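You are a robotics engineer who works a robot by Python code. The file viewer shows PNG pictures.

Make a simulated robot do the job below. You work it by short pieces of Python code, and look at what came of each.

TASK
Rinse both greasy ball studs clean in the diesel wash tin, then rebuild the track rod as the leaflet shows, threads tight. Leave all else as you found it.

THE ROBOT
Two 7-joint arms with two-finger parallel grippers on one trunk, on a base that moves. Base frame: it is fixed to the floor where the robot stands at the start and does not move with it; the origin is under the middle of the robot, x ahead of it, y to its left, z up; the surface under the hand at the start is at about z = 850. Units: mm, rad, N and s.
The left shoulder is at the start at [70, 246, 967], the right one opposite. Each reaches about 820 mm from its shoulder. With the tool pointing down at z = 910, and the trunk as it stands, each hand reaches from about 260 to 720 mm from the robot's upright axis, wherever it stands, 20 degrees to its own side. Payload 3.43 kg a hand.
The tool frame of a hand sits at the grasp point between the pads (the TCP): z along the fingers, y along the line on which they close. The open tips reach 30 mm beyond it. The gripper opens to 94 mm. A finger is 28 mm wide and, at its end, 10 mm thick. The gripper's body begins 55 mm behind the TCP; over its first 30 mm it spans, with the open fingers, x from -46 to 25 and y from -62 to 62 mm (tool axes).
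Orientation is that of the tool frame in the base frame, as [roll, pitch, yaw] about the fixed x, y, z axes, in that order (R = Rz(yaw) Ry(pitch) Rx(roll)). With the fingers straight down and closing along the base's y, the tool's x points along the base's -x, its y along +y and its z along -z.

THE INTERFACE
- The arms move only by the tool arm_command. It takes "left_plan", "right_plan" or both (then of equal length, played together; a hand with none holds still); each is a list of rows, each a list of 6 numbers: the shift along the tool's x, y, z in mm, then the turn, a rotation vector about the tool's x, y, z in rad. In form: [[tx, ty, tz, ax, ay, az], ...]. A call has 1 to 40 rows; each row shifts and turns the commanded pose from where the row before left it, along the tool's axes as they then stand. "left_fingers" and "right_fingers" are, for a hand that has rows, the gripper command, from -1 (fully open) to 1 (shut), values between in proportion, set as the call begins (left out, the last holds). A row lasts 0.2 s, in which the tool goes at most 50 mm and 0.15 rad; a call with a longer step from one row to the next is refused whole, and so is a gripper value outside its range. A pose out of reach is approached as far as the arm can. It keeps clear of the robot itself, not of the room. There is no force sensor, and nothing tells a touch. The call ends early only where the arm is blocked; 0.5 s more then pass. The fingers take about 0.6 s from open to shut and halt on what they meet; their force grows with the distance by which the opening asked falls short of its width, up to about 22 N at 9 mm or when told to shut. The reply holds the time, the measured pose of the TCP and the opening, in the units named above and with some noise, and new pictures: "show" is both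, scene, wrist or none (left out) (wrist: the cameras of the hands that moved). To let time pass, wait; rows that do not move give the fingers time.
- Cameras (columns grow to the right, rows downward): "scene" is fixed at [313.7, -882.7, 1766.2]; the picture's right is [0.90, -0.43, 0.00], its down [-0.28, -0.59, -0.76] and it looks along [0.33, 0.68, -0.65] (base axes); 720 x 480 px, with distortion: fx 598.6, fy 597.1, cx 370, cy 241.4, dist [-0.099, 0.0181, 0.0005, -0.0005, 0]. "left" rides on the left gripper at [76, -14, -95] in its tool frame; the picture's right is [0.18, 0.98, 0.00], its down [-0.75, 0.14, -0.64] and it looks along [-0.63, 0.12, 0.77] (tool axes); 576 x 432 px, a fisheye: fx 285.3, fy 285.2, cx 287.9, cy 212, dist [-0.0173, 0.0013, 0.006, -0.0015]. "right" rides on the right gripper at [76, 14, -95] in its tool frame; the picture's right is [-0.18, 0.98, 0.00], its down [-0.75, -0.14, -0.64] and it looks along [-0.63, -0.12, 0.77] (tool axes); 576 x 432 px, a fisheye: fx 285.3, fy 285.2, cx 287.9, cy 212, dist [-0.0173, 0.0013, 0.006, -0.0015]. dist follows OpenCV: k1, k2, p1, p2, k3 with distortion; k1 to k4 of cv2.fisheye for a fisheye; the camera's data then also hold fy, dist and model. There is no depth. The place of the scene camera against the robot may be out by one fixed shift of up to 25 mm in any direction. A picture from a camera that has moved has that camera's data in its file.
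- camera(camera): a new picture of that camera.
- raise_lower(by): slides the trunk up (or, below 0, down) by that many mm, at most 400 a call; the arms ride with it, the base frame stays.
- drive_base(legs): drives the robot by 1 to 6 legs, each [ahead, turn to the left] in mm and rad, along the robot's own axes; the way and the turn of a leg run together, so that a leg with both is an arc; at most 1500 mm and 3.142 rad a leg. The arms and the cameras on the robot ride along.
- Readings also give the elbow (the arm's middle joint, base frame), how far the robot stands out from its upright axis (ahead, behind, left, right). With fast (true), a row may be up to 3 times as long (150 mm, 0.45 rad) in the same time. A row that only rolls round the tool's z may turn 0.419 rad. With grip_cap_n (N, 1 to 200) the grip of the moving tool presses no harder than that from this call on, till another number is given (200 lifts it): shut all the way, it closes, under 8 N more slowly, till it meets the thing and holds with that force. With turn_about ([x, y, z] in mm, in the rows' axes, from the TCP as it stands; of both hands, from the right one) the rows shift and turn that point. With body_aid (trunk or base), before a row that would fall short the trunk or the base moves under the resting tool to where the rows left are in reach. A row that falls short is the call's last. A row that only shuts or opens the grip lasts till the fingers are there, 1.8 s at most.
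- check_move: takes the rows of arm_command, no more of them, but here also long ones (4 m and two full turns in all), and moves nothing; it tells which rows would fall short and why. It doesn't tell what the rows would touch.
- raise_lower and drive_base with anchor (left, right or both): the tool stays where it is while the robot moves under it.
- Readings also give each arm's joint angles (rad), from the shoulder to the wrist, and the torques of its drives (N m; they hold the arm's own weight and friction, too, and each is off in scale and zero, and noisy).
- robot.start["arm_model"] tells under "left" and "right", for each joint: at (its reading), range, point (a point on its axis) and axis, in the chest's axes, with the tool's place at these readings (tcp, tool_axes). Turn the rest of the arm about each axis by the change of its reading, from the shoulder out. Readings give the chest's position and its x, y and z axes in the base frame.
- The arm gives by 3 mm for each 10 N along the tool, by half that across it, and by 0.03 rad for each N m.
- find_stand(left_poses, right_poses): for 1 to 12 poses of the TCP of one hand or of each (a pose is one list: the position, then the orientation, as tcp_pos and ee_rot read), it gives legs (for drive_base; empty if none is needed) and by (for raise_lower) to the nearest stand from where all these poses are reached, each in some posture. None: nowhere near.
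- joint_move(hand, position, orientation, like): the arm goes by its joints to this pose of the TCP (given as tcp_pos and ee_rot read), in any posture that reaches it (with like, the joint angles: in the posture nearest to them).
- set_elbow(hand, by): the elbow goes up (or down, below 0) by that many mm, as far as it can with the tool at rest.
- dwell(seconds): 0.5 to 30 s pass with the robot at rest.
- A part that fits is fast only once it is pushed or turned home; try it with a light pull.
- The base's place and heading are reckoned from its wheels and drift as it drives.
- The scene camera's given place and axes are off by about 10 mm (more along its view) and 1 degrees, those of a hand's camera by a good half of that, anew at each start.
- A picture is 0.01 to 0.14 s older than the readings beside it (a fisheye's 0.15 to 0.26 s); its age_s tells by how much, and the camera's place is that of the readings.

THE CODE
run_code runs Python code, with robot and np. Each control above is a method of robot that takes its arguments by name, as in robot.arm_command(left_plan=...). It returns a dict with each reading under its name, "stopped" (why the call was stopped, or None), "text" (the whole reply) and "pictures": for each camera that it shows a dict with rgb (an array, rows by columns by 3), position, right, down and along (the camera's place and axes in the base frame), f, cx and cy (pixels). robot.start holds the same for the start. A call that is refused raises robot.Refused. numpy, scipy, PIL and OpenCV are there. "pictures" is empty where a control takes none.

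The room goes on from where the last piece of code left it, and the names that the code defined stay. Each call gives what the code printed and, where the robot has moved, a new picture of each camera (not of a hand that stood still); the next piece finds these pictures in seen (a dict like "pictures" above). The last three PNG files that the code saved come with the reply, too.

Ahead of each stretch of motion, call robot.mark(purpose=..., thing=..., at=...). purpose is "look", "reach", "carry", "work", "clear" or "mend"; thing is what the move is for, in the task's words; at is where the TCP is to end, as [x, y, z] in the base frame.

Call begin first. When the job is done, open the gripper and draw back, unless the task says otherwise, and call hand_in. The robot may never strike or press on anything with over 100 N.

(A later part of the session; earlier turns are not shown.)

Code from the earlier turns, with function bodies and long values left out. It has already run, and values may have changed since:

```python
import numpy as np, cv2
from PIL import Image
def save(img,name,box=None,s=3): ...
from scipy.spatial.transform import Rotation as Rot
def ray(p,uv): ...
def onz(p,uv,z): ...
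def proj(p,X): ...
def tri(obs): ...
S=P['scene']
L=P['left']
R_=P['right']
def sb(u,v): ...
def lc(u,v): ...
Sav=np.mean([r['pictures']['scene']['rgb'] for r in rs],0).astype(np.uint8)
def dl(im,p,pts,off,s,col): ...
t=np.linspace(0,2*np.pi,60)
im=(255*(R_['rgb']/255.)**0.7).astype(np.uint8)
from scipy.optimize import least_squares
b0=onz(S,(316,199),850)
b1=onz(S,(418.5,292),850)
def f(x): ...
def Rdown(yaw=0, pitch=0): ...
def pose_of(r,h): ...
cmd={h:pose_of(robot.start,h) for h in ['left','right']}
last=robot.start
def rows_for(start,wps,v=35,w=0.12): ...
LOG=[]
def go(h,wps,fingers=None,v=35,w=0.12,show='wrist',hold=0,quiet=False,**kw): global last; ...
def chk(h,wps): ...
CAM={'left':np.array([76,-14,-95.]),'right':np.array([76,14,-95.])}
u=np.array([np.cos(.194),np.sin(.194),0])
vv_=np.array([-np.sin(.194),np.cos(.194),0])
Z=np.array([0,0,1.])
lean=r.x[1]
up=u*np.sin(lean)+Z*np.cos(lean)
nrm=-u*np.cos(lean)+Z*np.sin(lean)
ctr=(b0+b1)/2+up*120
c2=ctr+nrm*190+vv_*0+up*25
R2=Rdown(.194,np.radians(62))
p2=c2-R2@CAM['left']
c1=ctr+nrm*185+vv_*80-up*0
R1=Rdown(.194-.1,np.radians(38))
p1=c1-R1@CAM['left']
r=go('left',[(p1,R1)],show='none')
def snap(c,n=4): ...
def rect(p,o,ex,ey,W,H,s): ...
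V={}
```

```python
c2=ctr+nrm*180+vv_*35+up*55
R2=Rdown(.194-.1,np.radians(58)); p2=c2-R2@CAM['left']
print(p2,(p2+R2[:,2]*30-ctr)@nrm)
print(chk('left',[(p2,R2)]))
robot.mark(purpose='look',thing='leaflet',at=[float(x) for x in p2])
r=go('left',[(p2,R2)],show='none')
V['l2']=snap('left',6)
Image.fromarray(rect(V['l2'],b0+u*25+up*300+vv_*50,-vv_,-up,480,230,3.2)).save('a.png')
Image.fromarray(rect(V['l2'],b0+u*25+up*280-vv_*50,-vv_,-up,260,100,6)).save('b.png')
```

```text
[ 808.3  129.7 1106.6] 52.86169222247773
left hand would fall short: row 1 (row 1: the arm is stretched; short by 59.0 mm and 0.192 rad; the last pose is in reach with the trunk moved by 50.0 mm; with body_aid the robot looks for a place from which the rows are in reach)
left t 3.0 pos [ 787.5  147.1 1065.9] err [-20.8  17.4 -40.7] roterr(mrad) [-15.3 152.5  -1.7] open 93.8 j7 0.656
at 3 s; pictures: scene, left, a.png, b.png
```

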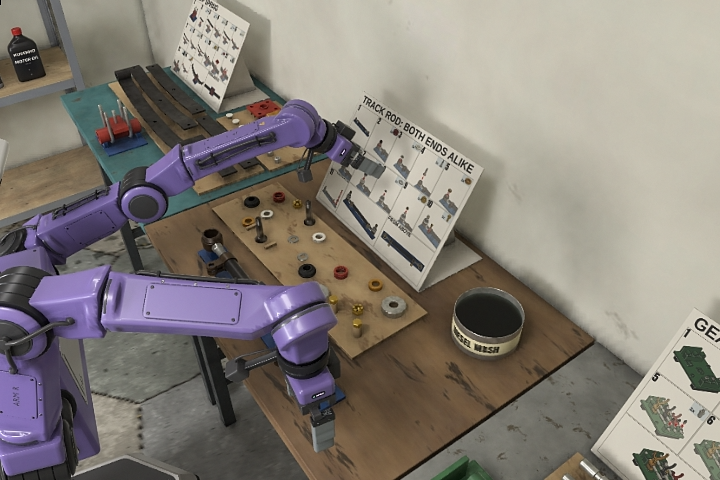

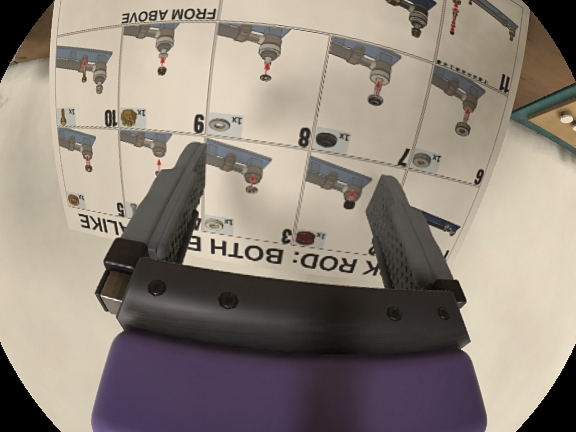

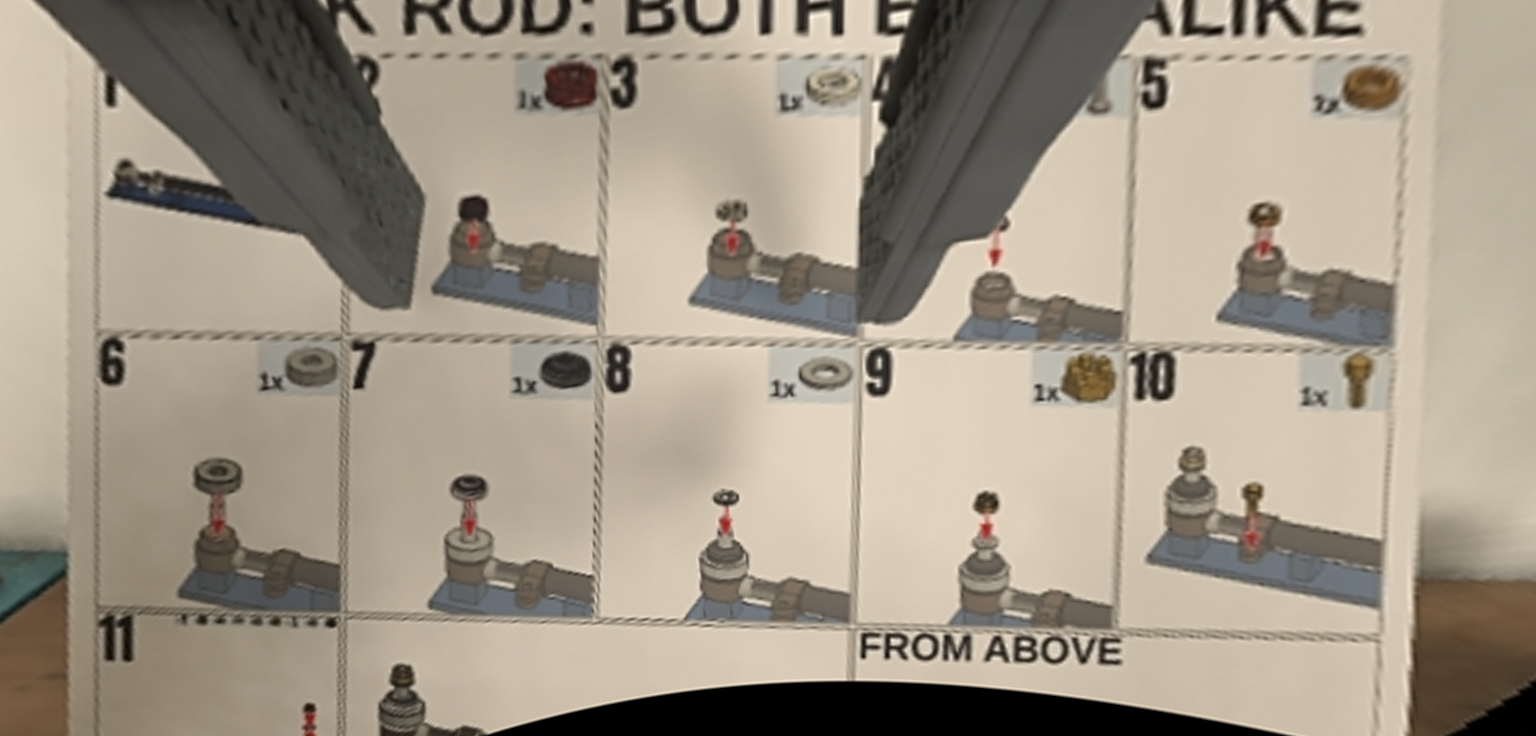

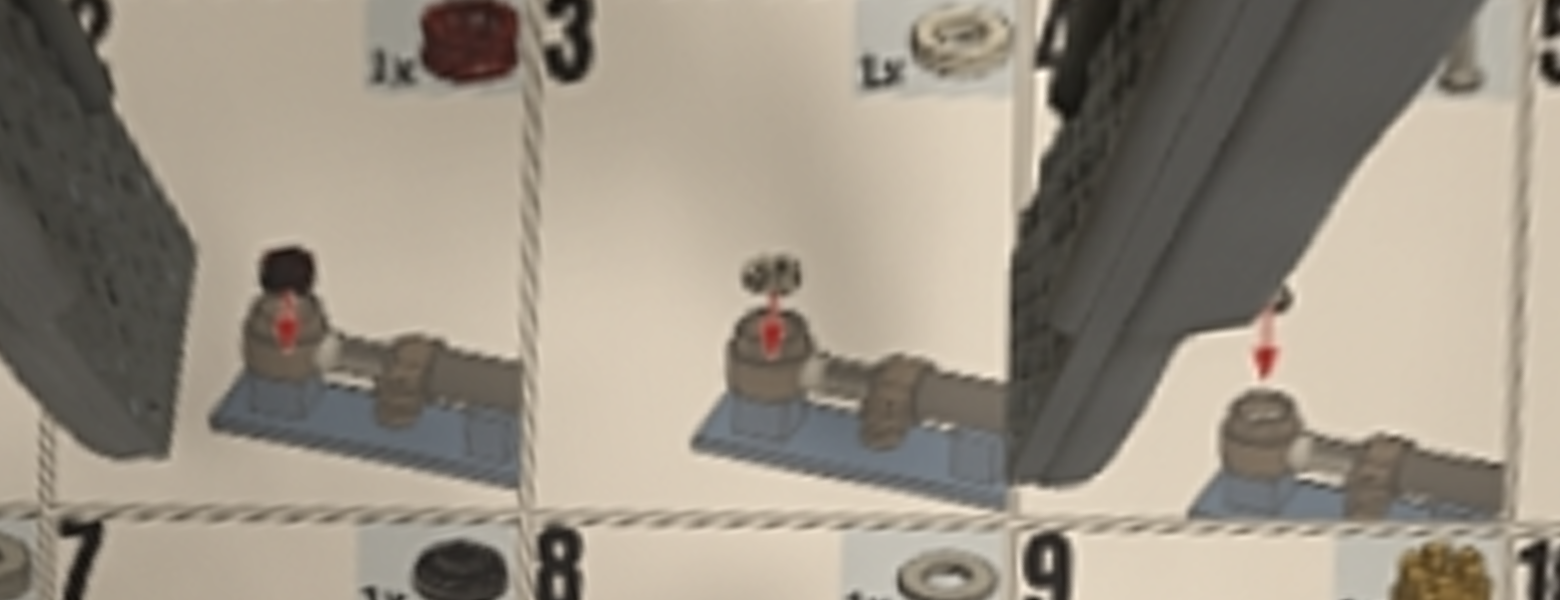

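```python
print(last['text'])
np.set_printoptions(precision=4)
def camT(p): return np.array(p['position'],float),np.array([p['right'],p['down'],p['along']]).T
for nm,h,p,rd in [('s','left',L,robot.start),('s','right',R_,robot.start),('l1','left',V['l1'],LOG[0][2]),('l2','left',V['l2'],LOG[1][2])]:
    c,Rc=camT(p); t,R=pose_of(rd,h)
    print(nm,h,R.T@(c-t),(R.T@Rc).T.ravel())
c,Rc=camT(V['l1']); print('vs cmd',R1.T@(c-p1),(R1.T@Rc).T.ravel())
for h in ['left','right']:
    p=robot.camera(camera=h)['pictures'][h]; print(h,p['position'],p['right'],p['down'],p['along'])
V['r0']=snap('right',8)
np.set_printoptions(precision=1)
save(V['l1']['rgb'],'a.png',(90,130,480,350),4)
save(V['r0']['rgb'],'b.png',(90,120,540,350),3.5)
```

```text
t: 3.0
left_tcp_pos: [787.5, 147.1, 1065.9]
left_ee_rot: [-3.14, 0.859, -3.048]
left_opening: 93.8
left_joint angles: [2.063, -0.168, 0.124, 0.223, 0.035, -1.182, 0.656]
left_joint torques: [19.15, 0.76, 0.06, -8.61, -0.25, 0.8, -0.04]
left_elbow: [337.0, 194.1, 1074.6]
left hand out of reach, approached as far as the arm can: row 2 (row 2: the arm is stretched; short by 11.0 mm and 0.035 rad)
right_tcp_pos: [458.7, -383.6, 1036.6]
right_ee_rot: [-3.141, -0.001, 3.141]
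right_opening: 93.8
right_joint angles: [2.96, -0.021, -0.403, 1.559, 0.613, -1.709, 0.115]
right_joint torques: [14.31, -1.3, -0.81, -8.36, 0.02, -0.11, -0.01]
right_elbow: [149.7, -252.4, 1247.3]
left joints allow a turn about the tool's z of: [3.665, -2.269]
trunk travel left (down, up): [-547.0, 293.0]
robot x, y, heading: [3.7, 0.2, -0.001]
stands out: [825.0, 272.0, 309.0, 444.0]
chest position: [0.6, 0.8, 966.3]
chest axes: [[1.0, 0.0, -0.0002], [0.0, 1.0, -0.0002], [0.0002, 0.0002, 1.0]]
s left [ 74.7086 -14.5174 -94.2059] [ 0.1834  0.9831 -0.0001 -0.7527  0.1403 -0.6432 -0.6324  0.118   0.7657]
s right [ 76.5051  16.8984 -95.0336] [-0.183   0.9831 -0.0015 -0.7532 -0.1411 -0.6425 -0.6318 -0.1165  0.7663]
l1 left [ 74.9182 -13.663  -94.4172] [ 0.182   0.9833 -0.0012 -0.7548  0.1391 -0.6412 -0.6302  0.1176  0.7674]
l2 left [ 75.201 -14.989 -93.733] [ 0.1846  0.9828  0.0007 -0.7533  0.1419 -0.6422 -0.6313  0.118   0.7666]
vs cmd [ 74.3866 -14.0687 -93.1032] [ 0.1817  0.9833  0.0008 -0.7575  0.1406 -0.6376 -0.627   0.1152  0.7704]
left [ 669.3  121.1 1070.2] [-0.2102  0.9674 -0.1413] [-0.0074  0.1429  0.9897] [ 0.9777  0.2091 -0.0229]
right [ 382.3 -366.6 1131.7] [0.1835 0.983  0.0004] [ 0.7539 -0.141   0.6418] [ 0.6309 -0.1174 -0.7669]
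at 3 s; pictures: a.png, b.png
```

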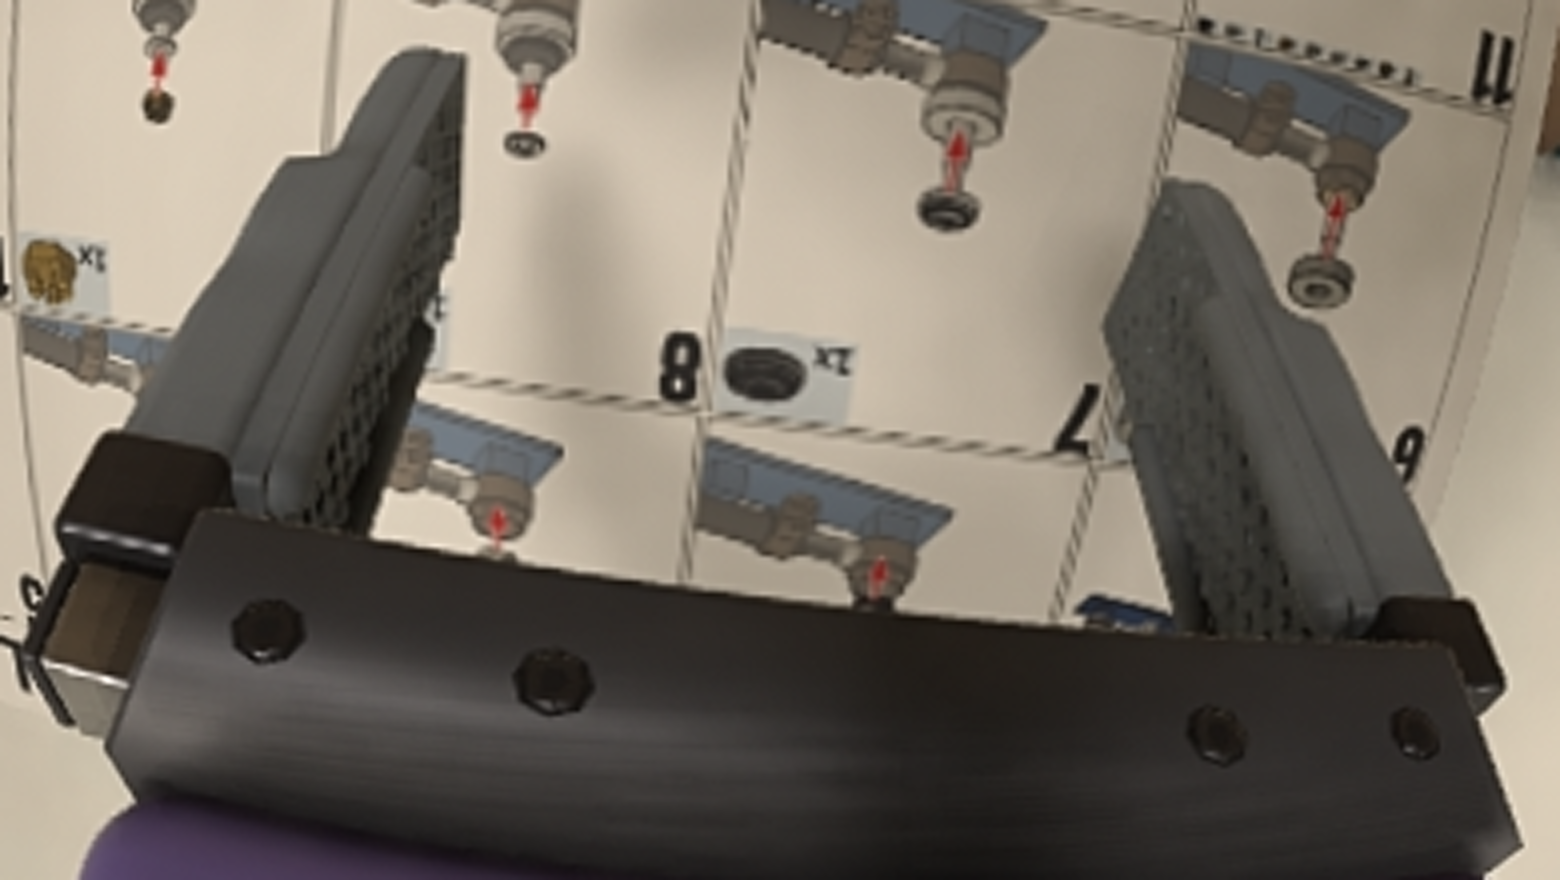

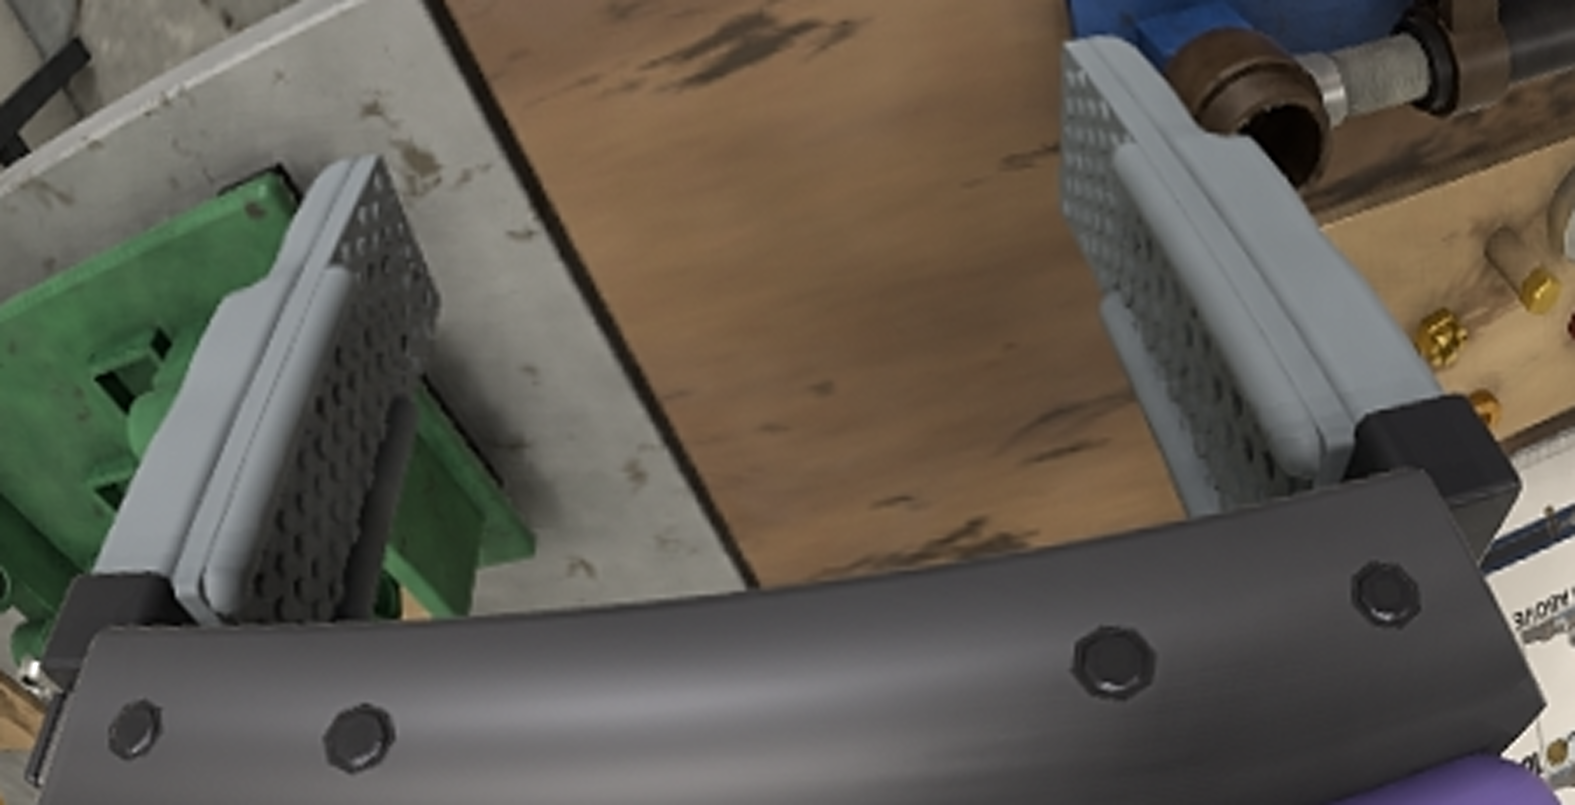

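```python
def unc(box,s): return lambda a,b:(box[0]+(a+.5)/s-.5,box[1]+(b+.5)/s-.5)
fl=unc((90,130),4); fr=unc((90,120),3.5)
FING={'left':dict(tAn=fl(466,52),tAf=fl(461,225),tBn=fl(1163,181),tBf=fl(1103,326),b1A=fl(268,630),b2A=fl(554,681),b2B=fl(1216,734),b1B=fl(1415,732),cA=fl(201,509),cB=fl(1452,645),dA=fl(106,747),dB=fl(1521,846)),
 'right':dict(tAn=fr(379,155),tAf=fr(440,308),tBn=fr(1064,42),tBf=fr(1063,215),b1A=fr(135,729),b2A=fr(359,738),b2B=fr(1113,662),b1B=fr(1385,594),cA=fr(98,630),cB=fr(1420,468),dB=fr(1545,705))}
def Mnom(h):
    az=np.radians(10.57)*(-1 if h=='left' else 1); t=np.radians(40)
    e=np.array([np.cos(az),np.sin(az),0]); rt=np.array([-np.sin(az),np.cos(az),0])
    al=-e*np.sin(t)+Z*np.cos(t); dn=np.cross(al,rt)
    return e*77.3-95*Z,np.array([rt,dn,al]).T
print(Mnom('left'))
INTR={k:L[k] for k in ['f','fy','cx','cy','dist','model']}
def mkcam(c,Rc,base=INTR):
    p=dict(base); p.update(position=c,right=Rc[:,0],down=Rc[:,1],along=Rc[:,2]); return p
def mount(h,x):
    c,Rc=Mnom(h); return c+x[:3],Rot.from_rotvec(x[3:6]/1000).as_matrix()@Rc
def fpts(g):
    w,bx,bz,y1,y2,cx_,cy_,cz,dz,zt=g; o={}
    for s,n in [(-1,'A'),(1,'B')]:
        o['t'+n+'n']=(w,s*46.9,zt); o['t'+n+'f']=(-w,s*46.9,zt)
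        o['b1'+n]=(bx,s*y1,bz); o['b2'+n]=(bx,s*y2,bz); o['c'+n]=(cx_,s*cy_,cz); o['d'+n]=(cx_,s*cy_,dz)
    return o
g0=np.array([14,26,-62,45,25,25,50,-55,-70,30.])
def fres(xl,xr,g):
    o=fpts(g); res=[]
    for h,x in [('left',xl),('right',xr)]:
        p=mkcam(*mount(h,x))
        for k,uv in FING[h].items():
            res+=list((proj(p,o[k])-uv)/(0.35 if k[0]=='b' else 0.8))
        res+=list(x[:3]/4)+list(x[3:]/8)
    res+=[(g[0]-14)/1.5,(g[9]-30)/1.0]
    return np.array(res)
r=least_squares(lambda x:fres(x[:6],x[6:12],x[12:]),np.r_[np.zeros(12),g0])
print(r.x[:6],r.x[6:12],r.x[12:]); print(r.fun)
print('sd',np.sqrt(np.diag(np.linalg.inv(r.jac.T@r.jac))))
MX={'left':r.x[:6].copy(),'right':r.x[6:12].copy()}; G=r.x[12:].copy()
```

```text
(array([ 76. , -14.2, -95. ]), array([[ 0.2, -0.8, -0.6],
       [ 1. ,  0.1,  0.1],
       [ 0. , -0.6,  0.8]]))
[ 5.2 -3.9 -2.   1.2  1.4 -8.2] [-4.6 -7.   8.1 -7.5  2.2 -0.7] [ 13.6  24.5 -62.4  38.2  20.9  24.1  45.5 -54.2 -72.3  29.6]
[-0.1  0.5 -0.5  0.8  1.9 -1.6 -0.4  0.4 -0.1  0.  -0.   0.   0.4  0.  -0.3  0.1  0.3 -0.4 -1.   0.2 -0.1  0.1  0.2 -0.3  1.3 -1.  -0.5  0.2  0.2 -1.   0.4
  0.3  0.8 -0.7  0.1  0.9 -0.7 -0.9 -0.1  0.2  0.1 -0.3 -0.2  0.1  0.  -0.1 -0.3  0.2  0.5  0.  -0.1  0.1 -1.2 -1.8  2.  -0.9  0.3 -0.1 -0.3 -0.4]
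sd [0.7 0.6 1.1 2.3 5.2 3.4 0.7 0.3 1.1 1.4 5.2 2.4 0.2 1.1 1.1 0.7 0.4 1.1 0.8 1.2 1.1 0.9]
at 3 s; pictures: none, as the robot has not moved
```

```python
V['s1']=snap('scene',10)
save(V['s1']['rgb'],'a.png',(185,175,365,305),8)
save(V['s1']['rgb'],'b.png',(310,250,540,380),6.5)
save(L['rgb'],'c.png',(376,0,576,260),5)
```

```text
at 3 s; pictures: a.png, b.png, c.png
```

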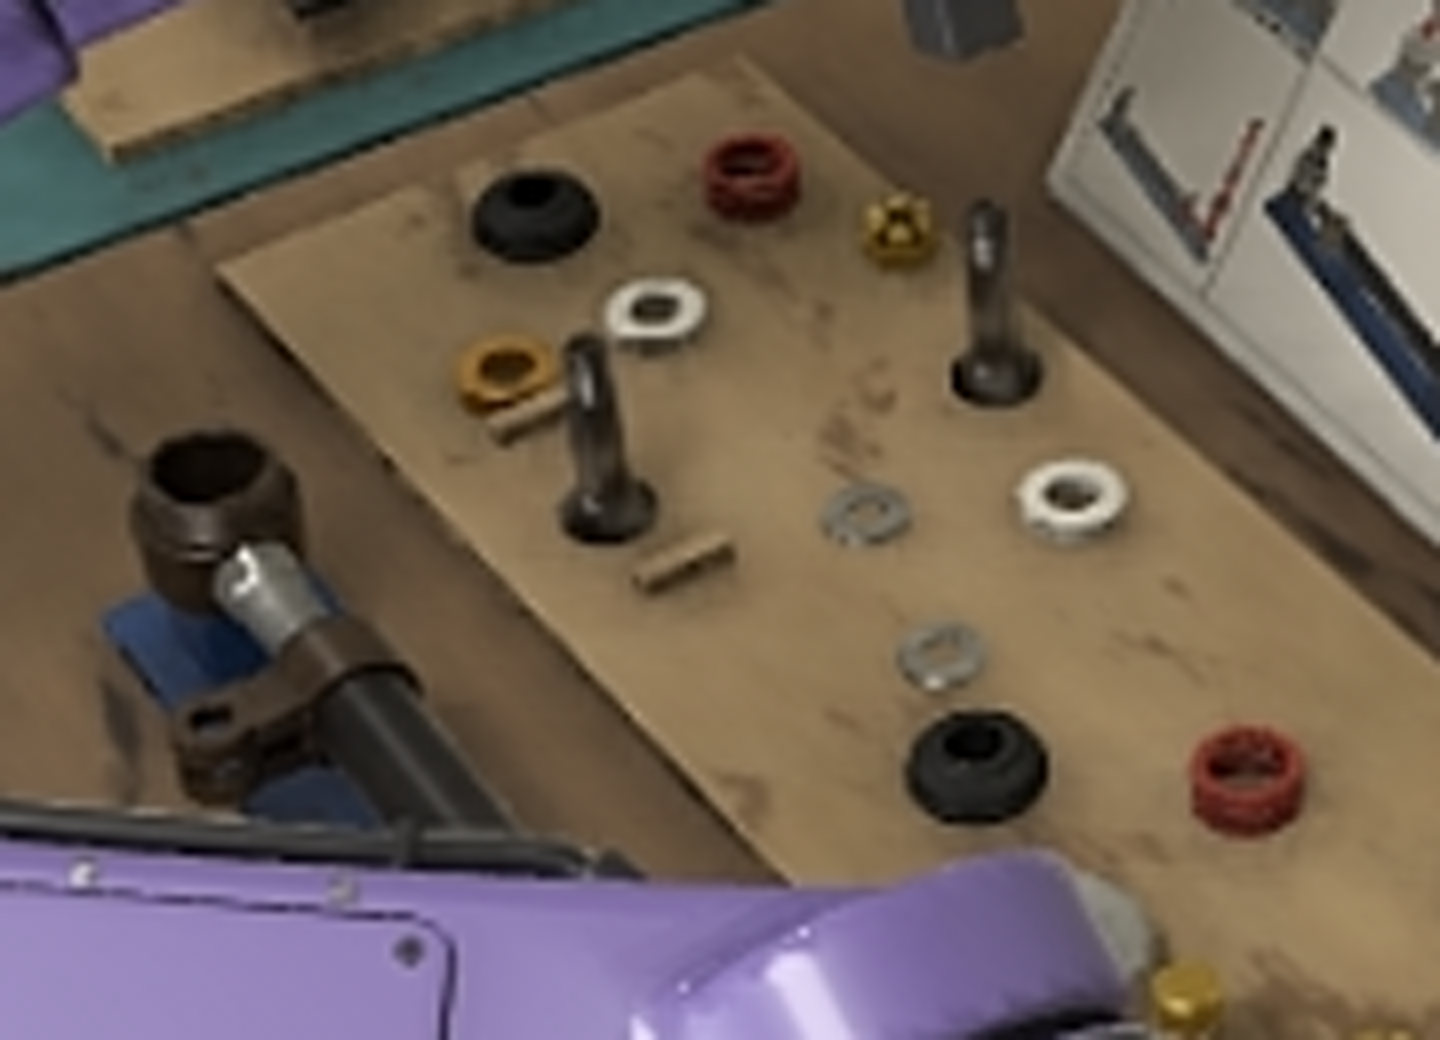

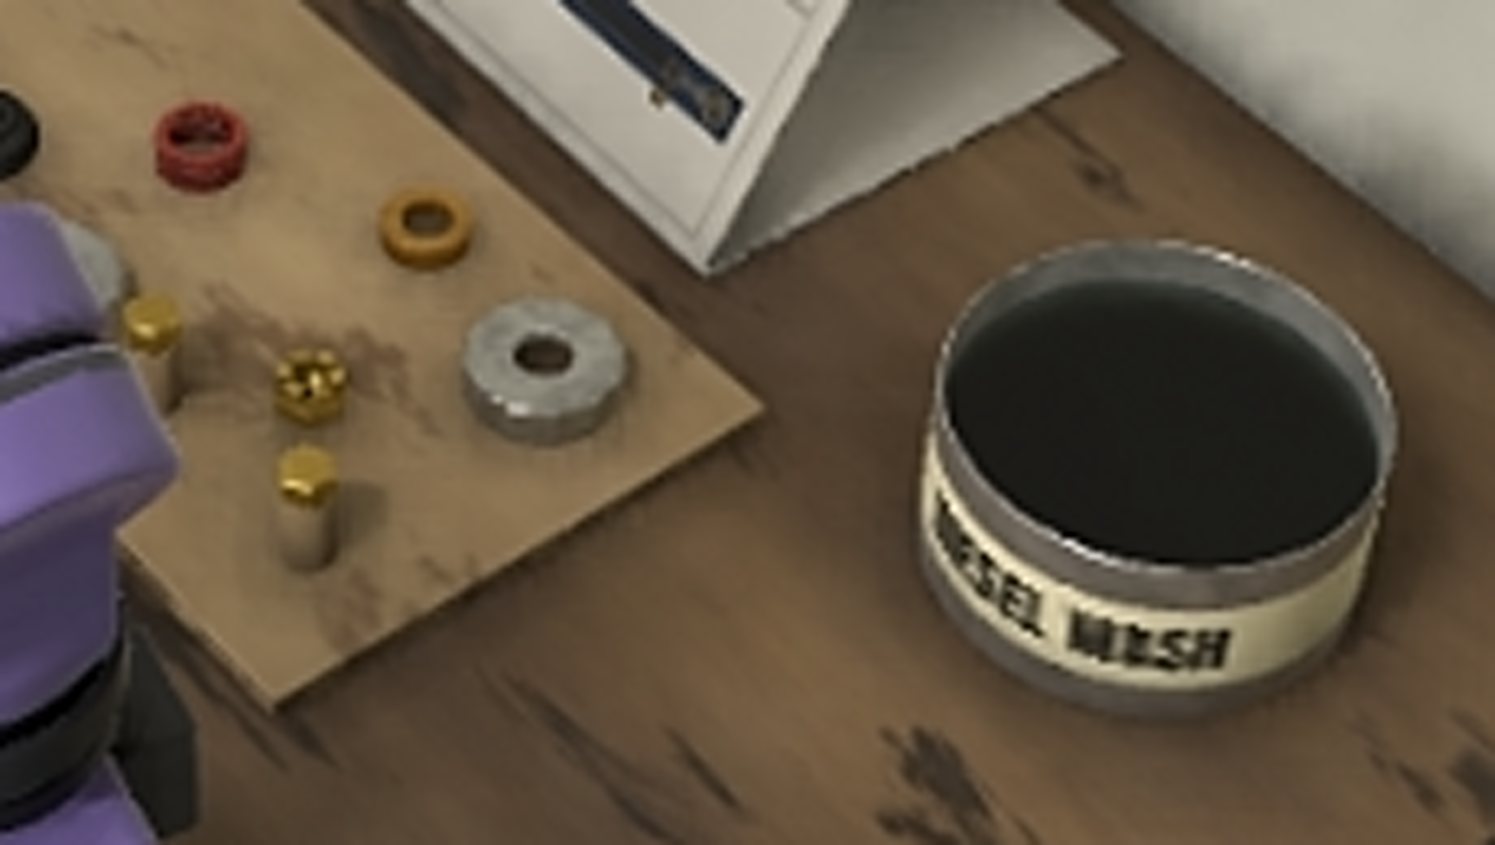

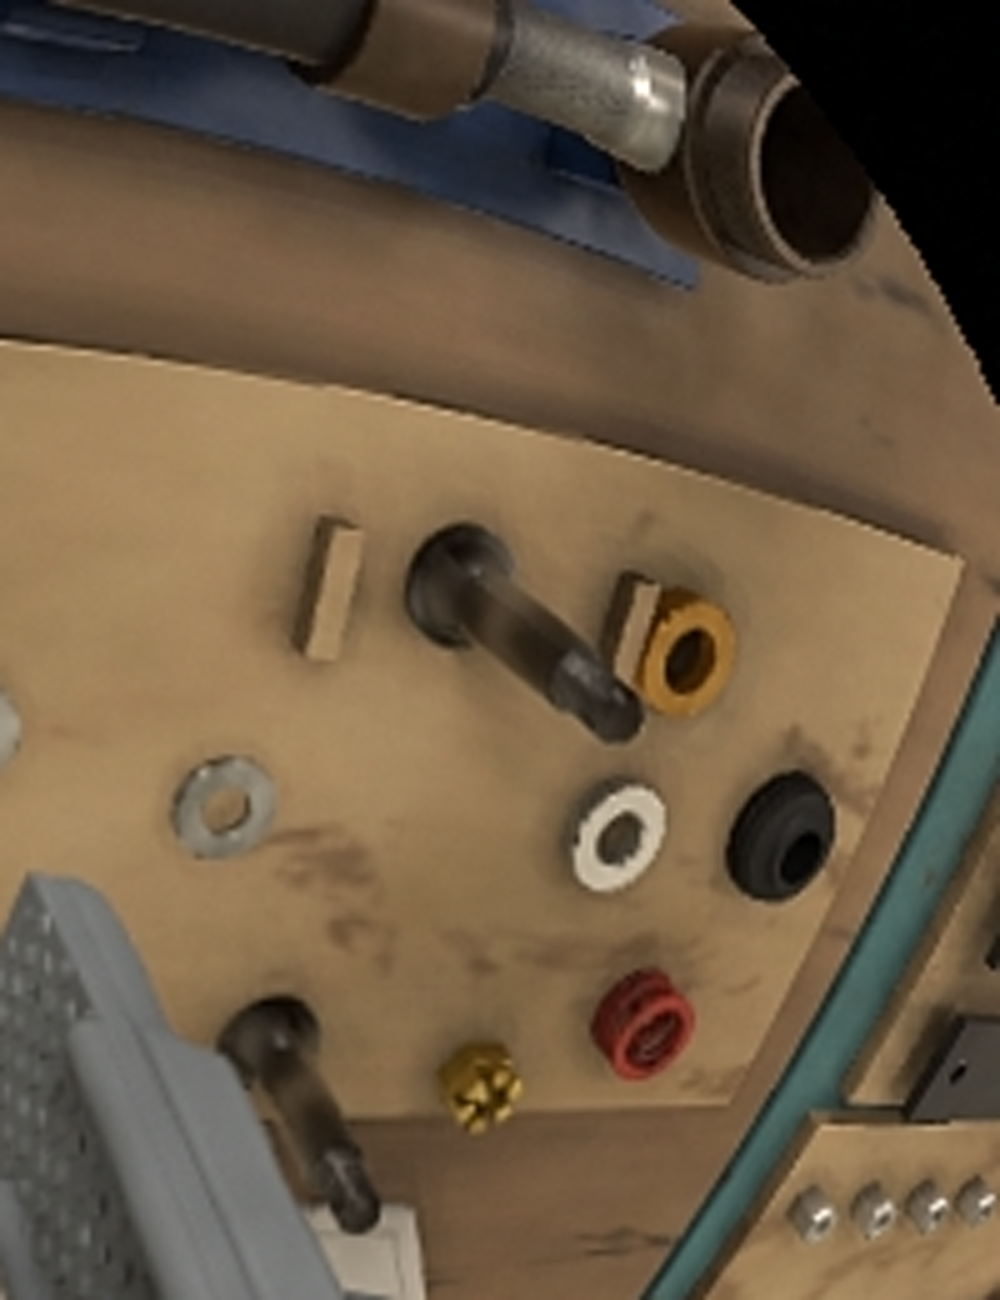

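```python
MG={'left':np.array([74.9,-14.4,-94.1]),'right':np.array([76.5,16.9,-95.0])}
def toolof(p,h):
    c,Rc=camT(p); U_,_,Vt=np.linalg.svd(Rc); R=U_@Vt@Mnom(h)[1].T
    return c-R@MG[h],R
V['l0']=L
VH={'l0':'left','l1':'left','l2':'left','r0':'right'}
OBS={}
def add(v,f,**kw):
    for k,uv in kw.items(): OBS[(v,k)]=np.array(f(*uv) if f else uv,float)
add('s1',unc((185,175),8),cFL=(219,268),cBL=(738,58),bootL=(532,190),redL=(751,163),nutL=(898,220),whiteL=(655,309),orL=(507,368),stud1=(587,346),stud2=(986,210),washL=(866,512),washR=(941,652),whiteR=(1072,494),bootR=(973,742),redR=(1247,762),sockL=(208,466),clampL=(212,715),lfL=(1048,183))
add('s1',unc((310,250),6.5),cBR=(765,406),cFR=(275,703),orR=(425,219),capR=(544,355),nutR=(311,375),boltR=(306,466),boltL=(153,315),lfR=(708,272))
add('l0',unc((376,0),5),cFL=(964,562),cBL=(728,1105),bootL=(800,862),redL=(655,1037),nutL=(487,1095),whiteL=(619,837),orL=(690,660),stud1=(617,718),stud2=(359,1210),washL=(226,808),sockL=(820,170),lfL=(413,1208))
add('l0',lc,washR=(920,365),bootR=(811,326),redR=(679,450),orR=(520,516),nutR=(410,383),boltR=(262,342),boltL=(440,318),cFR=(215,232),capL=(600,273),g9=(745,621))
add('r0',unc((370,60),6),capL=(1068,735),boltL=(962,862),nutR=(797,945),redR=(1068,918),sockR=(515,610),clampR=(850,282))
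o_=b0+u*25+up*300+vv_*50
def rl(v): return lambda x,y: proj(V[v],o_-vv_*x/3.2-up*y/3.2)
add('l1',rl('l1'),g1=(345,340),g2=(602,343),g3=(1127,350),g4=(340,620),g5=(852,630),g6=(1376,638),g7=(98,610),g8=(338,887),g9=(841,902),lfL=(68,900),lfR=(1392,941))
add('l1',None,nutL=(523,22))
add('l2',rl('l2'),g1=(346,336),g2=(602,341),g3=(1128,348),g4=(341,614),g5=(854,626),g6=(1380,636),g7=(97,607))
SX=np.zeros(6)
def vcam(v,mx=None,sx=None,d=None):
    p=V[v]
    if v not in VH:
        sx=SX if sx is None else sx
        c,Rc=camT(p); return mkcam(c+sx[:3],Rot.from_rotvec(sx[3:]/1000).as_matrix()@Rc,p)
    h=VH[v]; t,R=toolof(p,h)
    if d is not None: t=t+d[:3]; R=Rot.from_rotvec(d[3:]/1000).as_matrix()@R
    c,Rc=mount(h,(mx or MX)[h]); return mkcam(t+R@c,R@Rc,p)
names=sorted({k for v,k in OBS}); names=[k for k in names if sum((v,k) in OBS for v in V)>=2]
X0=np.array([tri([(vcam(v),OBS[(v,k)]) for v in V if (v,k) in OBS])[0] for k in names])
hv=list(VH)
def res(x):
    mx={'left':x[:6],'right':x[6:12]}; g=x[12:22]; sx=x[22:28]; ds=x[28:28+6*len(hv)].reshape(-1,6); X=x[28+6*len(hv):].reshape(-1,3)
    out=list(fres(x[:6],x[6:12],g))+list(sx[:3]/15)+list(sx[3:]/15)+list((ds/[.6,.6,.6,2,2,2]).ravel())
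    for v in V:
        ks=[i for i,k in enumerate(names) if (v,k) in OBS]
        if not ks: continue
        p=vcam(v,mx,sx,ds[hv.index(v)] if v in VH else None)
        out+=list(((proj(p,X[ks])-np.array([OBS[(v,names[i])] for i in ks]))/0.5).ravel())
    zc=[X[names.index(k)][2] for k in ['cFL','cBL','cFR']]; out+=[(zc[0]-zc[1])/.3,(zc[0]-zc[2])/.3]
    return np.array(out)
r=least_squares(res,np.r_[MX['left'],MX['right'],G,SX,np.zeros(6*len(hv)),X0.ravel()],loss='soft_l1')
x=r.x; print(x[:6],x[6:12],x[12:22],x[22:28]); print(x[28:52].reshape(-1,6)); print('rms',np.sqrt(np.mean(r.fun**2)),np.abs(r.fun).max())
MX={'left':x[:6].copy(),'right':x[6:12].copy()}; G=x[12:22].copy(); SX=x[22:28].copy()
PT=dict(zip(names,x[52:].reshape(-1,3)))
for k in names: print(k,PT[k],'uv',round(PT[k]@u),round(PT[k]@vv_))
```

```text
[ 5.6 -3.5 -2.7  2.7 -1.6 -5.3] [-4.2 -6.9  7.4 -7.  -2.   0.9] [ 13.7  25.  -63.4  38.   20.8  24.6  45.4 -55.2 -73.2  28.7] [ -1.5   5.1   6.9   6.8 -11.5  -6.3]
[[ 0.2  0.1  0.1 -0.  -0.6 -0.1]
 [-0.3 -0.1 -0.5  0.1  1.2 -0.7]
 [-0.2  0.1  0.2  0.1 -0.1  0.3]
 [ 0.2 -0.1  0.1  0.1 -0.7 -1.5]]
rms 0.4667194226609845 2.236717133901891
boltL [629.9 -70.8 891.3] uv 604 -191
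boltR [ 646.3 -150.5  892.4] uv 605 -272
bootL [ 512.    17.5 1124.6] uv 506 -82
bootR [621.6  64.8 867.7] uv 622 -56
cBL [683.8 436.8 852.6] uv 755 297
cFL [491.2 395.8 852.6] uv 558 294
cFR [ 613.3 -199.7  852.5] uv 563 -314
capL [613.9 -16.6 870.1] uv 599 -135
g1 [ 854.7  251.6 1013.4] uv 887 82
g2 [ 865.   169.7 1013.8] uv 881 0
g3 [ 895.1    8.2 1013. ] uv 880 -165
g4 [813.1 246.5 933.6] uv 845 85
g5 [840.4  81.8 933.8] uv 840 -82
g6 [869.  -81.7 933.9] uv 837 -248
g7 [795.  319.8 938.8] uv 842 161
g9 [794.9  76.4 859.2] uv 795 -78
lfL [753.  331.1 847. ] uv 803 180
lfR [820.8 -95.8 851.6] uv 787 -252
nutL [690.5 302.6 868.5] uv 736 164
nutR [673.8 -94.1 866.4] uv 643 -222
orL [557.3 292.8 862. ] uv 603 180
orR [740.1 -43.7 864.2] uv 718 -186
redL [660.8 360.3 864.3] uv 718 226
redR [687.7  24.7 867.5] uv 680 -108
sockL [452.2 214.  917.6] uv 485 123
stud1 [565.5 216.4 921.2] uv 597 103
stud2 [695.6 231.6 917.6] uv 727 93
washL [634.7 184.7 857.1] uv 658 59
washR [632.4 116.6 856.7] uv 643 -8
whiteL [606.7 295.8 866.2] uv 652 173
at 3 s; pictures: none, as the robot has not moved
```

```python
Sc=vcam('s1'); fb=unc((310,250),6.5)
rim=[fb(*q) for q in [(938,385),(975,305),(1060,256),(1160,242),(1270,268),(1360,335),(1395,430),(1370,510),(1290,558),(1190,570),(1080,548),(985,480)]]
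bot=[fb(*q) for q in [(930,590),(1000,672),(1080,708),(1160,716),(1250,700),(1330,650)]]
def f(x):
    a=onz(Sc,rim,x[2]); b=onz(Sc,bot,848)
    return np.r_[np.linalg.norm(a[:,:2]-x[:2],axis=1)-x[3],np.linalg.norm(b[:,:2]-x[:2],axis=1)-x[3]]
r=least_squares(f,[850,-290,910,65]); print('tin',r.x,r.fun); TIN=r.x.copy()
liq=[fb(*q) for q in [(975,340),(1060,292),(1160,280),(1260,302),(1340,365)]]
r=least_squares(lambda z:np.linalg.norm(onz(Sc,liq,z[0])[:,:2]-TIN[:2],axis=1)-TIN[3]+2,[890]); print('liquid z',r.x,r.fun)
fa=unc((185,175),8)
for k,z in dict(bootL=868,whiteR=866,capR=870,sockL=912,clampL=895,cBR=853).items():
    PT[k]=onz(Sc,OBS[('s1',k)],z); print(k,PT[k],round(PT[k]@u),round(PT[k]@vv_))
for k,z in dict(sockR=912,clampR=895).items():
    PT[k]=onz(vcam('r0'),OBS[('r0',k)],z); print(k,PT[k],round(PT[k]@u),round(PT[k]@vv_))
for nm,b,t in [('stud1',(608,515),(587,346)),('stud2',(997,376),(986,210))]:
    B=onz(Sc,fa(*b),857); zz=least_squares(lambda z:proj(Sc,[B[0],B[1],z[0]])-fa(*t),[920]).x[0]; print(nm,B,zz,round(B@u),round(B@vv_)); PT[nm]=np.r_[B[:2],zz]
print('tin uv',TIN[:3]@u,TIN[:3]@vv_)
for uv in [(143,227),(200,315),(290,445)]: q=onz(Sc,uv,848); print('edge',q,q@u,q@vv_)
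q=onz(vcam('r0'),(213,108),848); print(q,q@u,q@vv_)
q=onz(Sc,(228,426),0); print('leg',q,q@u,q@vv_)
q=onz(vcam('r0'),(283,46),0); print('legR',q,q@u,q@vv_)
for z in [600,700,800]: print('chest corner',onz(Sc,(100,450),z))
def P6(p,R): return [float(x) for x in np.r_[p,Rot.from_matrix(R).as_euler('xyz')]]
lp=[P6(np.r_[PT[k][:2],z],Rdown(.194)) for k,z in [('redL',885),('nutL',885),('sockL',1010),('clampL',930),('capL',885),('boltL',915)]]
rp=[P6(np.r_[PT[k][:2],z],Rdown(.194)) for k,z in [('whiteR',885),('capR',885),('sockR',1010),('clampR',930)]]+[P6([TIN[0],TIN[1],980],Rdown(.194))]
print(robot.find_stand(left_poses=lp,right_poses=rp)['text'])
print(robot.find_stand(left_poses=lp,right_poses=rp+[P6(np.r_[PT[k][:2],940],Rdown(.7)) for k in ['stud1','stud2']])['text'])
```

```text
tin [ 883.3 -258.9  915.7   68.5] [ 1.  -1.2 -2.1 -0.   1.2  1.1 -0.1  1.3  0.1 -0.6  0.2 -0.7  1.1  1.8  0.9 -1.2 -2.2 -0.6]
liquid z [901.1] [-1.  -2.  -0.2  2.1  0.2]
bootL [590.7 371.2 868. ] 651 250
whiteR [689.9 155.9 866. ] 707 20
capR [ 743.8 -121.8  870. ] 706 -263
sockL [453.1 221.9 912. ] 487 130
clampL [429.3 136.8 895. ] 448 51
cBR [ 805.6 -158.9  853. ] 760 -311
sockR [ 530.2 -237.3  912. ] 474 -335
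clampR [ 481.4 -159.8  895. ] 442 -250
stud1 [564.8 217.1 857. ] 920.8972602022553 596 104
stud2 [694.5 229.3 857. ] 920.6316114596086 726 91
tin uv 816.7830192024143 -424.37089199569664
edge [315.5 400.3 848. ] 386.7048916214168 331.97672294552416
edge [373.   43.7 848. ] 374.4059804739821 -29.054079709879595
edge [ 437.3 -324.7  848. ] 366.5298620162272 -402.920857969209
[ 464.  -466.4  848. ] 365.3939439902568 -547.1142615522363
leg [386.7 339.8   0. ] 444.995257221269 258.87583792806663
legR [ 509.6 -409.2    0. ] 421.10075342177004 -499.7890822626785
chest corner [ 86.5 -13.8 600. ]
chest corner [105.7 -87.4 700. ]
chest corner [ 125.  -161.1  800. ]
legs: None
by: None
legs: None
by: None
at 3 s; pictures: scene
```

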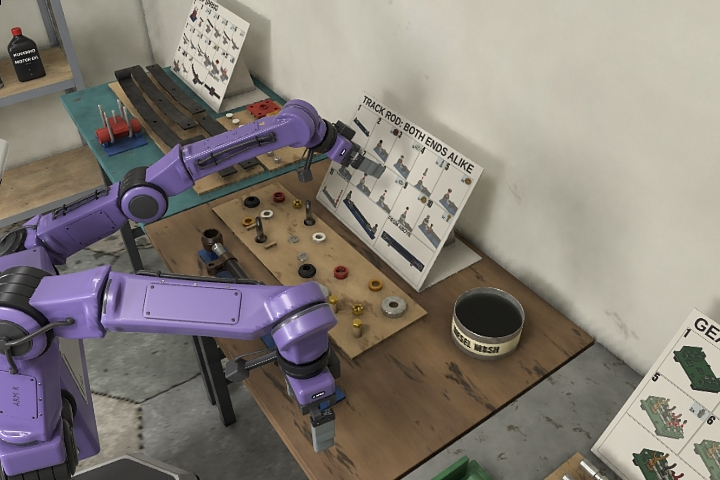

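```python
AM=robot.start['arm_model']
def rodr(a,t):
    K=np.array([[0,-a[2],a[1]],[a[2],0,-a[0]],[-a[1],a[0],0]]); return np.eye(3)+np.sin(t)*K+(1-np.cos(t))*K@K
def fk(h,q,full=False):
    m=AM[h]; R=np.eye(3); t=np.zeros(3); pts=[]; axs=[]
    for i in range(7):
        a=np.array(m['axis'][i]); a=a/np.linalg.norm(a); p=np.array(m['point'][i])
        pts.append(R@p+t); axs.append(R@a)
        Ri=rodr(a,q[i]-m['at'][i]); t=t+R@(p-Ri@p); R=R@Ri
    P_,R_t=R@np.array(m['tcp'])+t,R@np.array(m['tool_axes']).T
    return (P_,R_t,np.array(pts),np.array(axs)) if full else (P_,R_t)
for h in ['left','right']:
    p,R=fk(h,last[h+'_joint angles']); print(h,p+last['chest position'],last[h+'_tcp_pos'],Rot.from_matrix(R).as_euler('xyz')*1000,last[h+'_ee_rot'])
def ik(h,p,R,q0,margin=0.03,it=60):
    lim=np.array(AM[h]['range']); q=np.array(q0,float)
    for i in range(it):
        P_,Rt,pts,axs=fk(h,q,True)
        e=np.r_[p-P_,200*Rot.from_matrix(R@Rt.T).as_rotvec()]
        if np.linalg.norm(e)<.3: break
        J=np.vstack([np.cross(axs,P_-pts).T,200*axs.T])
        for k in range(2):
            dq=J.T@np.linalg.solve(J@J.T+100*np.eye(6),e)
            bad=((q+dq<lim[:,0]+margin)&(q<lim[:,0]+margin+1e-3))|((q+dq>lim[:,1]-margin)&(q>lim[:,1]-margin-1e-3))
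            if not bad.any(): break
            J[:,bad]=0
        dq*=min(1,.3/max(np.abs(dq).max(),1e-9))
        q=np.clip(q+dq,lim[:,0]+margin,lim[:,1]-margin)
    return q,np.linalg.norm(e)
TH=0.166; u=np.array([np.cos(TH),np.sin(TH),0]); vv_=np.array([-np.sin(TH),np.cos(TH),0])
for k in ['sockL','sockR','clampL','clampR','stud1','stud2','redL','capR']: print(k,round(PT[k]@u),round(PT[k]@vv_))
print('tin',TIN[:3]@u,TIN[:3]@vv_,'edge',np.array([373,43.7,0])@u,np.array([464,-466.4,0])@u,'legs',np.array([386.7,339.8,0])@vv_,np.array([509.6,-409.2,0])@vv_)
np.set_printoptions(precision=2)
def test(bu,bv,hd,cz,verbose=True):
    B=u*bu+vv_*bv+Z*cz; Rb=Rot.from_euler('z',hd).as_matrix()
    T=[('left',k,np.r_[PT[k][:2],z],TH) for k,z in [('redL',885),('nutL',885),('sockL',1030),('sockL',930),('clampL',930),('capL',885),('boltL',915)]]
    T+=[('right',k,np.r_[PT[k][:2],z],y) for k,z,y in [('whiteR',885,TH),('capR',885,TH),('sockR',1030,TH),('sockR',930,TH),('clampR',930,TH),('stud1',940,.7),('stud2',940,.7),('sockL',1000,.7)]]+[('right','tin',np.r_[TIN[:2],z],TH) for z in (920,1010)]
    for h,k,p,y in T:
        q,e=ik(h,Rb.T@(p-B),Rb.T@Rdown(y),robot.start['right_joint angles'] if h=='right' else [2.9,0.3,0.4,1.5,-.6,1.7,0])
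        sh=np.array(AM[h]['point'][1]); d=np.linalg.norm(Rb.T@(p+190*Z-B)-sh)
        print(h,k,p[2],'d',round(d),'e',round(e,1),q)
test(200,-60,TH,1050)
```

```text
left [ 788.4  146.9 1066.7] [787.5, 147.1, 1065.9] [-3138.4   861.6 -3048.4] [-3.14, 0.859, -3.048]
right [ 458.5 -381.1 1036.8] [458.7, -383.6, 1036.6] [3141.3    0.7 3140.9] [-3.141, -0.001, 3.141]
sockL 484 144
sockR 484 -322
clampL 446 64
clampR 448 -237
stud1 593 121
stud2 723 111
redL 711 246
capR 713 -243
tin 828.3436935818025 -401.3376131561698 edge 375.09352621824644 380.55436064821265 legs 271.2311840711847 -487.78060187527086
left redL 885.0 d 446 e 2.3 [ 2.35  0.88  0.64  1.76  1.57  1.46 -2.97]
left nutL 885.0 d 462 e 0.2 [ 2.38  0.57  0.53  1.68  1.9   1.28 -2.92]
left sockL 1030.0 d 276 e 0.3 [ 2.76  1.16  1.05  2.43  1.62  2.03 -2.64]
left sockL 930.0 d 229 e 24.2 [ 2.52  1.13  0.92  2.48  1.49  1.78 -2.51]
left clampL 930.0 d 226 e 26.6 [ 2.53  0.71  1.06  2.48  1.82  1.48 -2.13]
left capL 885.0 d 452 e 0.0 [ 2.3  -0.    0.98  1.73  2.    1.21 -2.19]
left boltL 915.0 d 498 e 0.0 [ 2.29 -0.15  1.04  1.5   2.04  1.35 -2.27]
right whiteR 885.0 d 557 e 0.1 [ 2.26 -0.37  0.65  1.14  0.04 -1.31  1.2 ]
right capR 885.0 d 449 e 0.3 [ 2.59 -0.31 -0.05  1.74  0.66 -1.02  0.14]
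right sockR 1030.0 d 274 e 104.4 [ 2.94 -0.37 -0.51  2.12  0.99 -1.72 -0.19]
right sockR 930.0 d 225 e 63.1 [ 2.94 -0.37 -0.34  2.42  0.92 -1.11 -0.47]
right clampR 930.0 d 204 e 102.9 [ 2.94 -0.37  0.02  2.4   0.92 -1.09 -0.13]
right stud1 940.0 d 541 e 0.1 [ 2.34 -0.37  1.05  1.25 -0.14 -1.45  1.1 ]
right stud2 940.0 d 621 e 9.3 [ 1.75 -0.37  1.57  0.67 -0.76 -1.99  1.17]
right sockL 1000.0 d 518 e 0.1 [ 2.6  -0.37  1.25  1.39  0.01 -1.49  1.29]
right tin 920.0 d 570 e 0.1 [ 2.23  0.04 -0.26  1.05  0.6  -1.42  0.14]
right tin 1010.0 d 586 e 0.1 [ 2.31  0.04 -0.26  0.92  0.68 -1.69  0.27]
at 3 s; pictures: none, as the robot has not moved
```

```python
np.set_printoptions(precision=1)
def cur(h): return pose_of(last,h)
def go(h,wps,fingers=None,v=35,w=0.12,show='none',hold=0,quiet=False,start=None,**kw):
    global last
    rows,end=rows_for(start or cur(h),wps,v,w)
    rows+= [[0.]*6]*hold
    if not rows: rows=[[0.]*6]
    while rows:
        a={h+'_plan':rows[:40],'show':show if len(rows)<=40 else 'none'}; rows=rows[40:]
        if fingers is not None: a[h+'_fingers']=float(fingers)
        r=robot.arm_command(**a,**kw); last=r
        odd=[l for l in r['text'].split('\n') if any(s in l for s in ['reach','short','block','stop'])]
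        if r['stopped'] or odd:
            print('!!',r['stopped'],odd); break
    cmd[h]=end
    p,R=pose_of(r,h)
    if not quiet: print(h,'t',r['t'],'pos',p,'err',p-end[0],'roterr',1000*Rot.from_matrix(R@end[1].T).as_rotvec(),'open',r[h+'_opening'],'q',r[h+'_joint angles'])
    LOG.append((h,end,r))
    return r
def chk(h,wps):
    rows,end=rows_for(cur(h),wps,100,.4)
    return robot.check_move(**{h+'_plan':rows[:40]})['text']
def mark(purpose,thing,at): robot.mark(purpose=purpose,thing=thing,at=[round(float(x),1) for x in at])
pw=np.array([400,320,1050.]); Rw=Rdown(-0.35)
c=chk('left',[(pw,Rw)]); print(c)
if 'every row' in c:
    mark('clear','leaflet',pw)
    r=go('left',[(pw,Rw)],show='wrist')
    V['l3']=snap('left'); VH['l3']='left'
    c_,Rc=camT(r['pictures']['left']); t,R=pose_of(r,'left'); print(R.T@(c_-t),c_-t-R@Mnom('left')[0])
```

```text
every row is in reach
left t 6.2 pos [ 402.2  317.9 1052.2] err [ 2.2 -2.1  2.2] roterr [ -0.2 -13.8  -3.6] open 93.8 q [2.964, 0.984, 0.707, 1.799, -0.035, -2.304, 1.08]
[ 75.6 -14.3 -96.4] [ 0.3 -0.2  1.4]
at 6 s; pictures: scene, left
```

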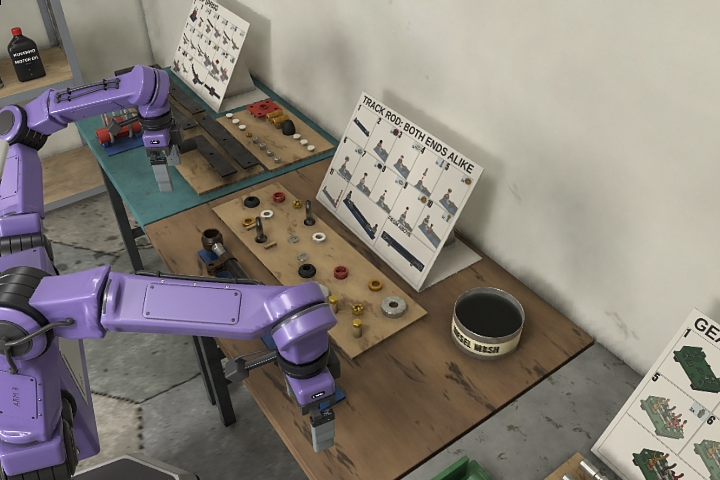

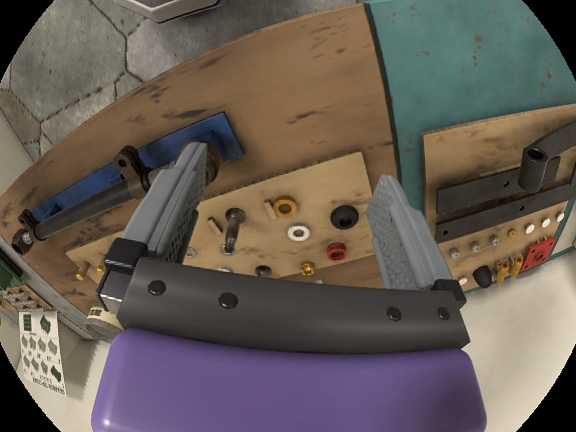

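```python
RD={'l0':robot.start,'r0':robot.start,'l1':LOG[0][2],'l2':LOG[1][2],'l3':last}
mark('reach','greasy ball studs',[655,-295,1037])
r=robot.drive_base(legs=[[138,0.167]]); last=r
print(r['text'])
def view(name,h,n=4):
    V[name]=snap(h,n); VH[name]=h; RD[name]=last
    c_,Rc=camT(V[name]); t,R=pose_of(last,h); print(name,'cam-reading offset',c_-t-R@Mnom(h)[0],1000*Rot.from_matrix(Rc@(R@Mnom(h)[1]).T).as_rotvec())
view('l4','left'); view('r1','right')
```

```text
t: 8.4
left_tcp_pos: [480.8, 390.1, 1051.0]
left_ee_rot: [3.139, 0.006, 2.95]
left_opening: 93.8
left_joint angles: [2.96, 0.981, 0.705, 1.794, -0.031, -2.307, 1.082]
left_joint torques: [8.81, -8.31, 6.17, -5.38, 0.05, 0.07, 0.01]
left_elbow: [181.2, 499.4, 1135.4]
right_tcp_pos: [649.4, -293.6, 1037.0]
right_ee_rot: [3.141, 0.001, -2.98]
right_opening: 93.8
right_joint angles: [2.96, -0.019, -0.403, 1.557, 0.613, -1.712, 0.117]
right_joint torques: [14.57, -1.37, -0.84, -8.42, 0.03, -0.17, 0.0]
right_elbow: [323.1, -213.4, 1246.3]
trunk travel left (down, up): [-546.0, 294.0]
robot x, y, heading: [136.4, 9.3, 0.162]
stands out: [505.0, 272.0, 555.0, 444.0]
chest position: [134.2, 10.2, 966.7]
chest axes: [[0.9869, 0.1611, -0.0005], [-0.1611, 0.9869, -0.0002], [0.0005, 0.0002, 1.0]]
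l4 cam-reading offset [1.2 0.5 0.7] [0.2 0.4 3.5]
r1 cam-reading offset [-1.5  0.7 -0.7] [-0.3  3.3 -0.3]
at 8 s; pictures: scene, right, left
```

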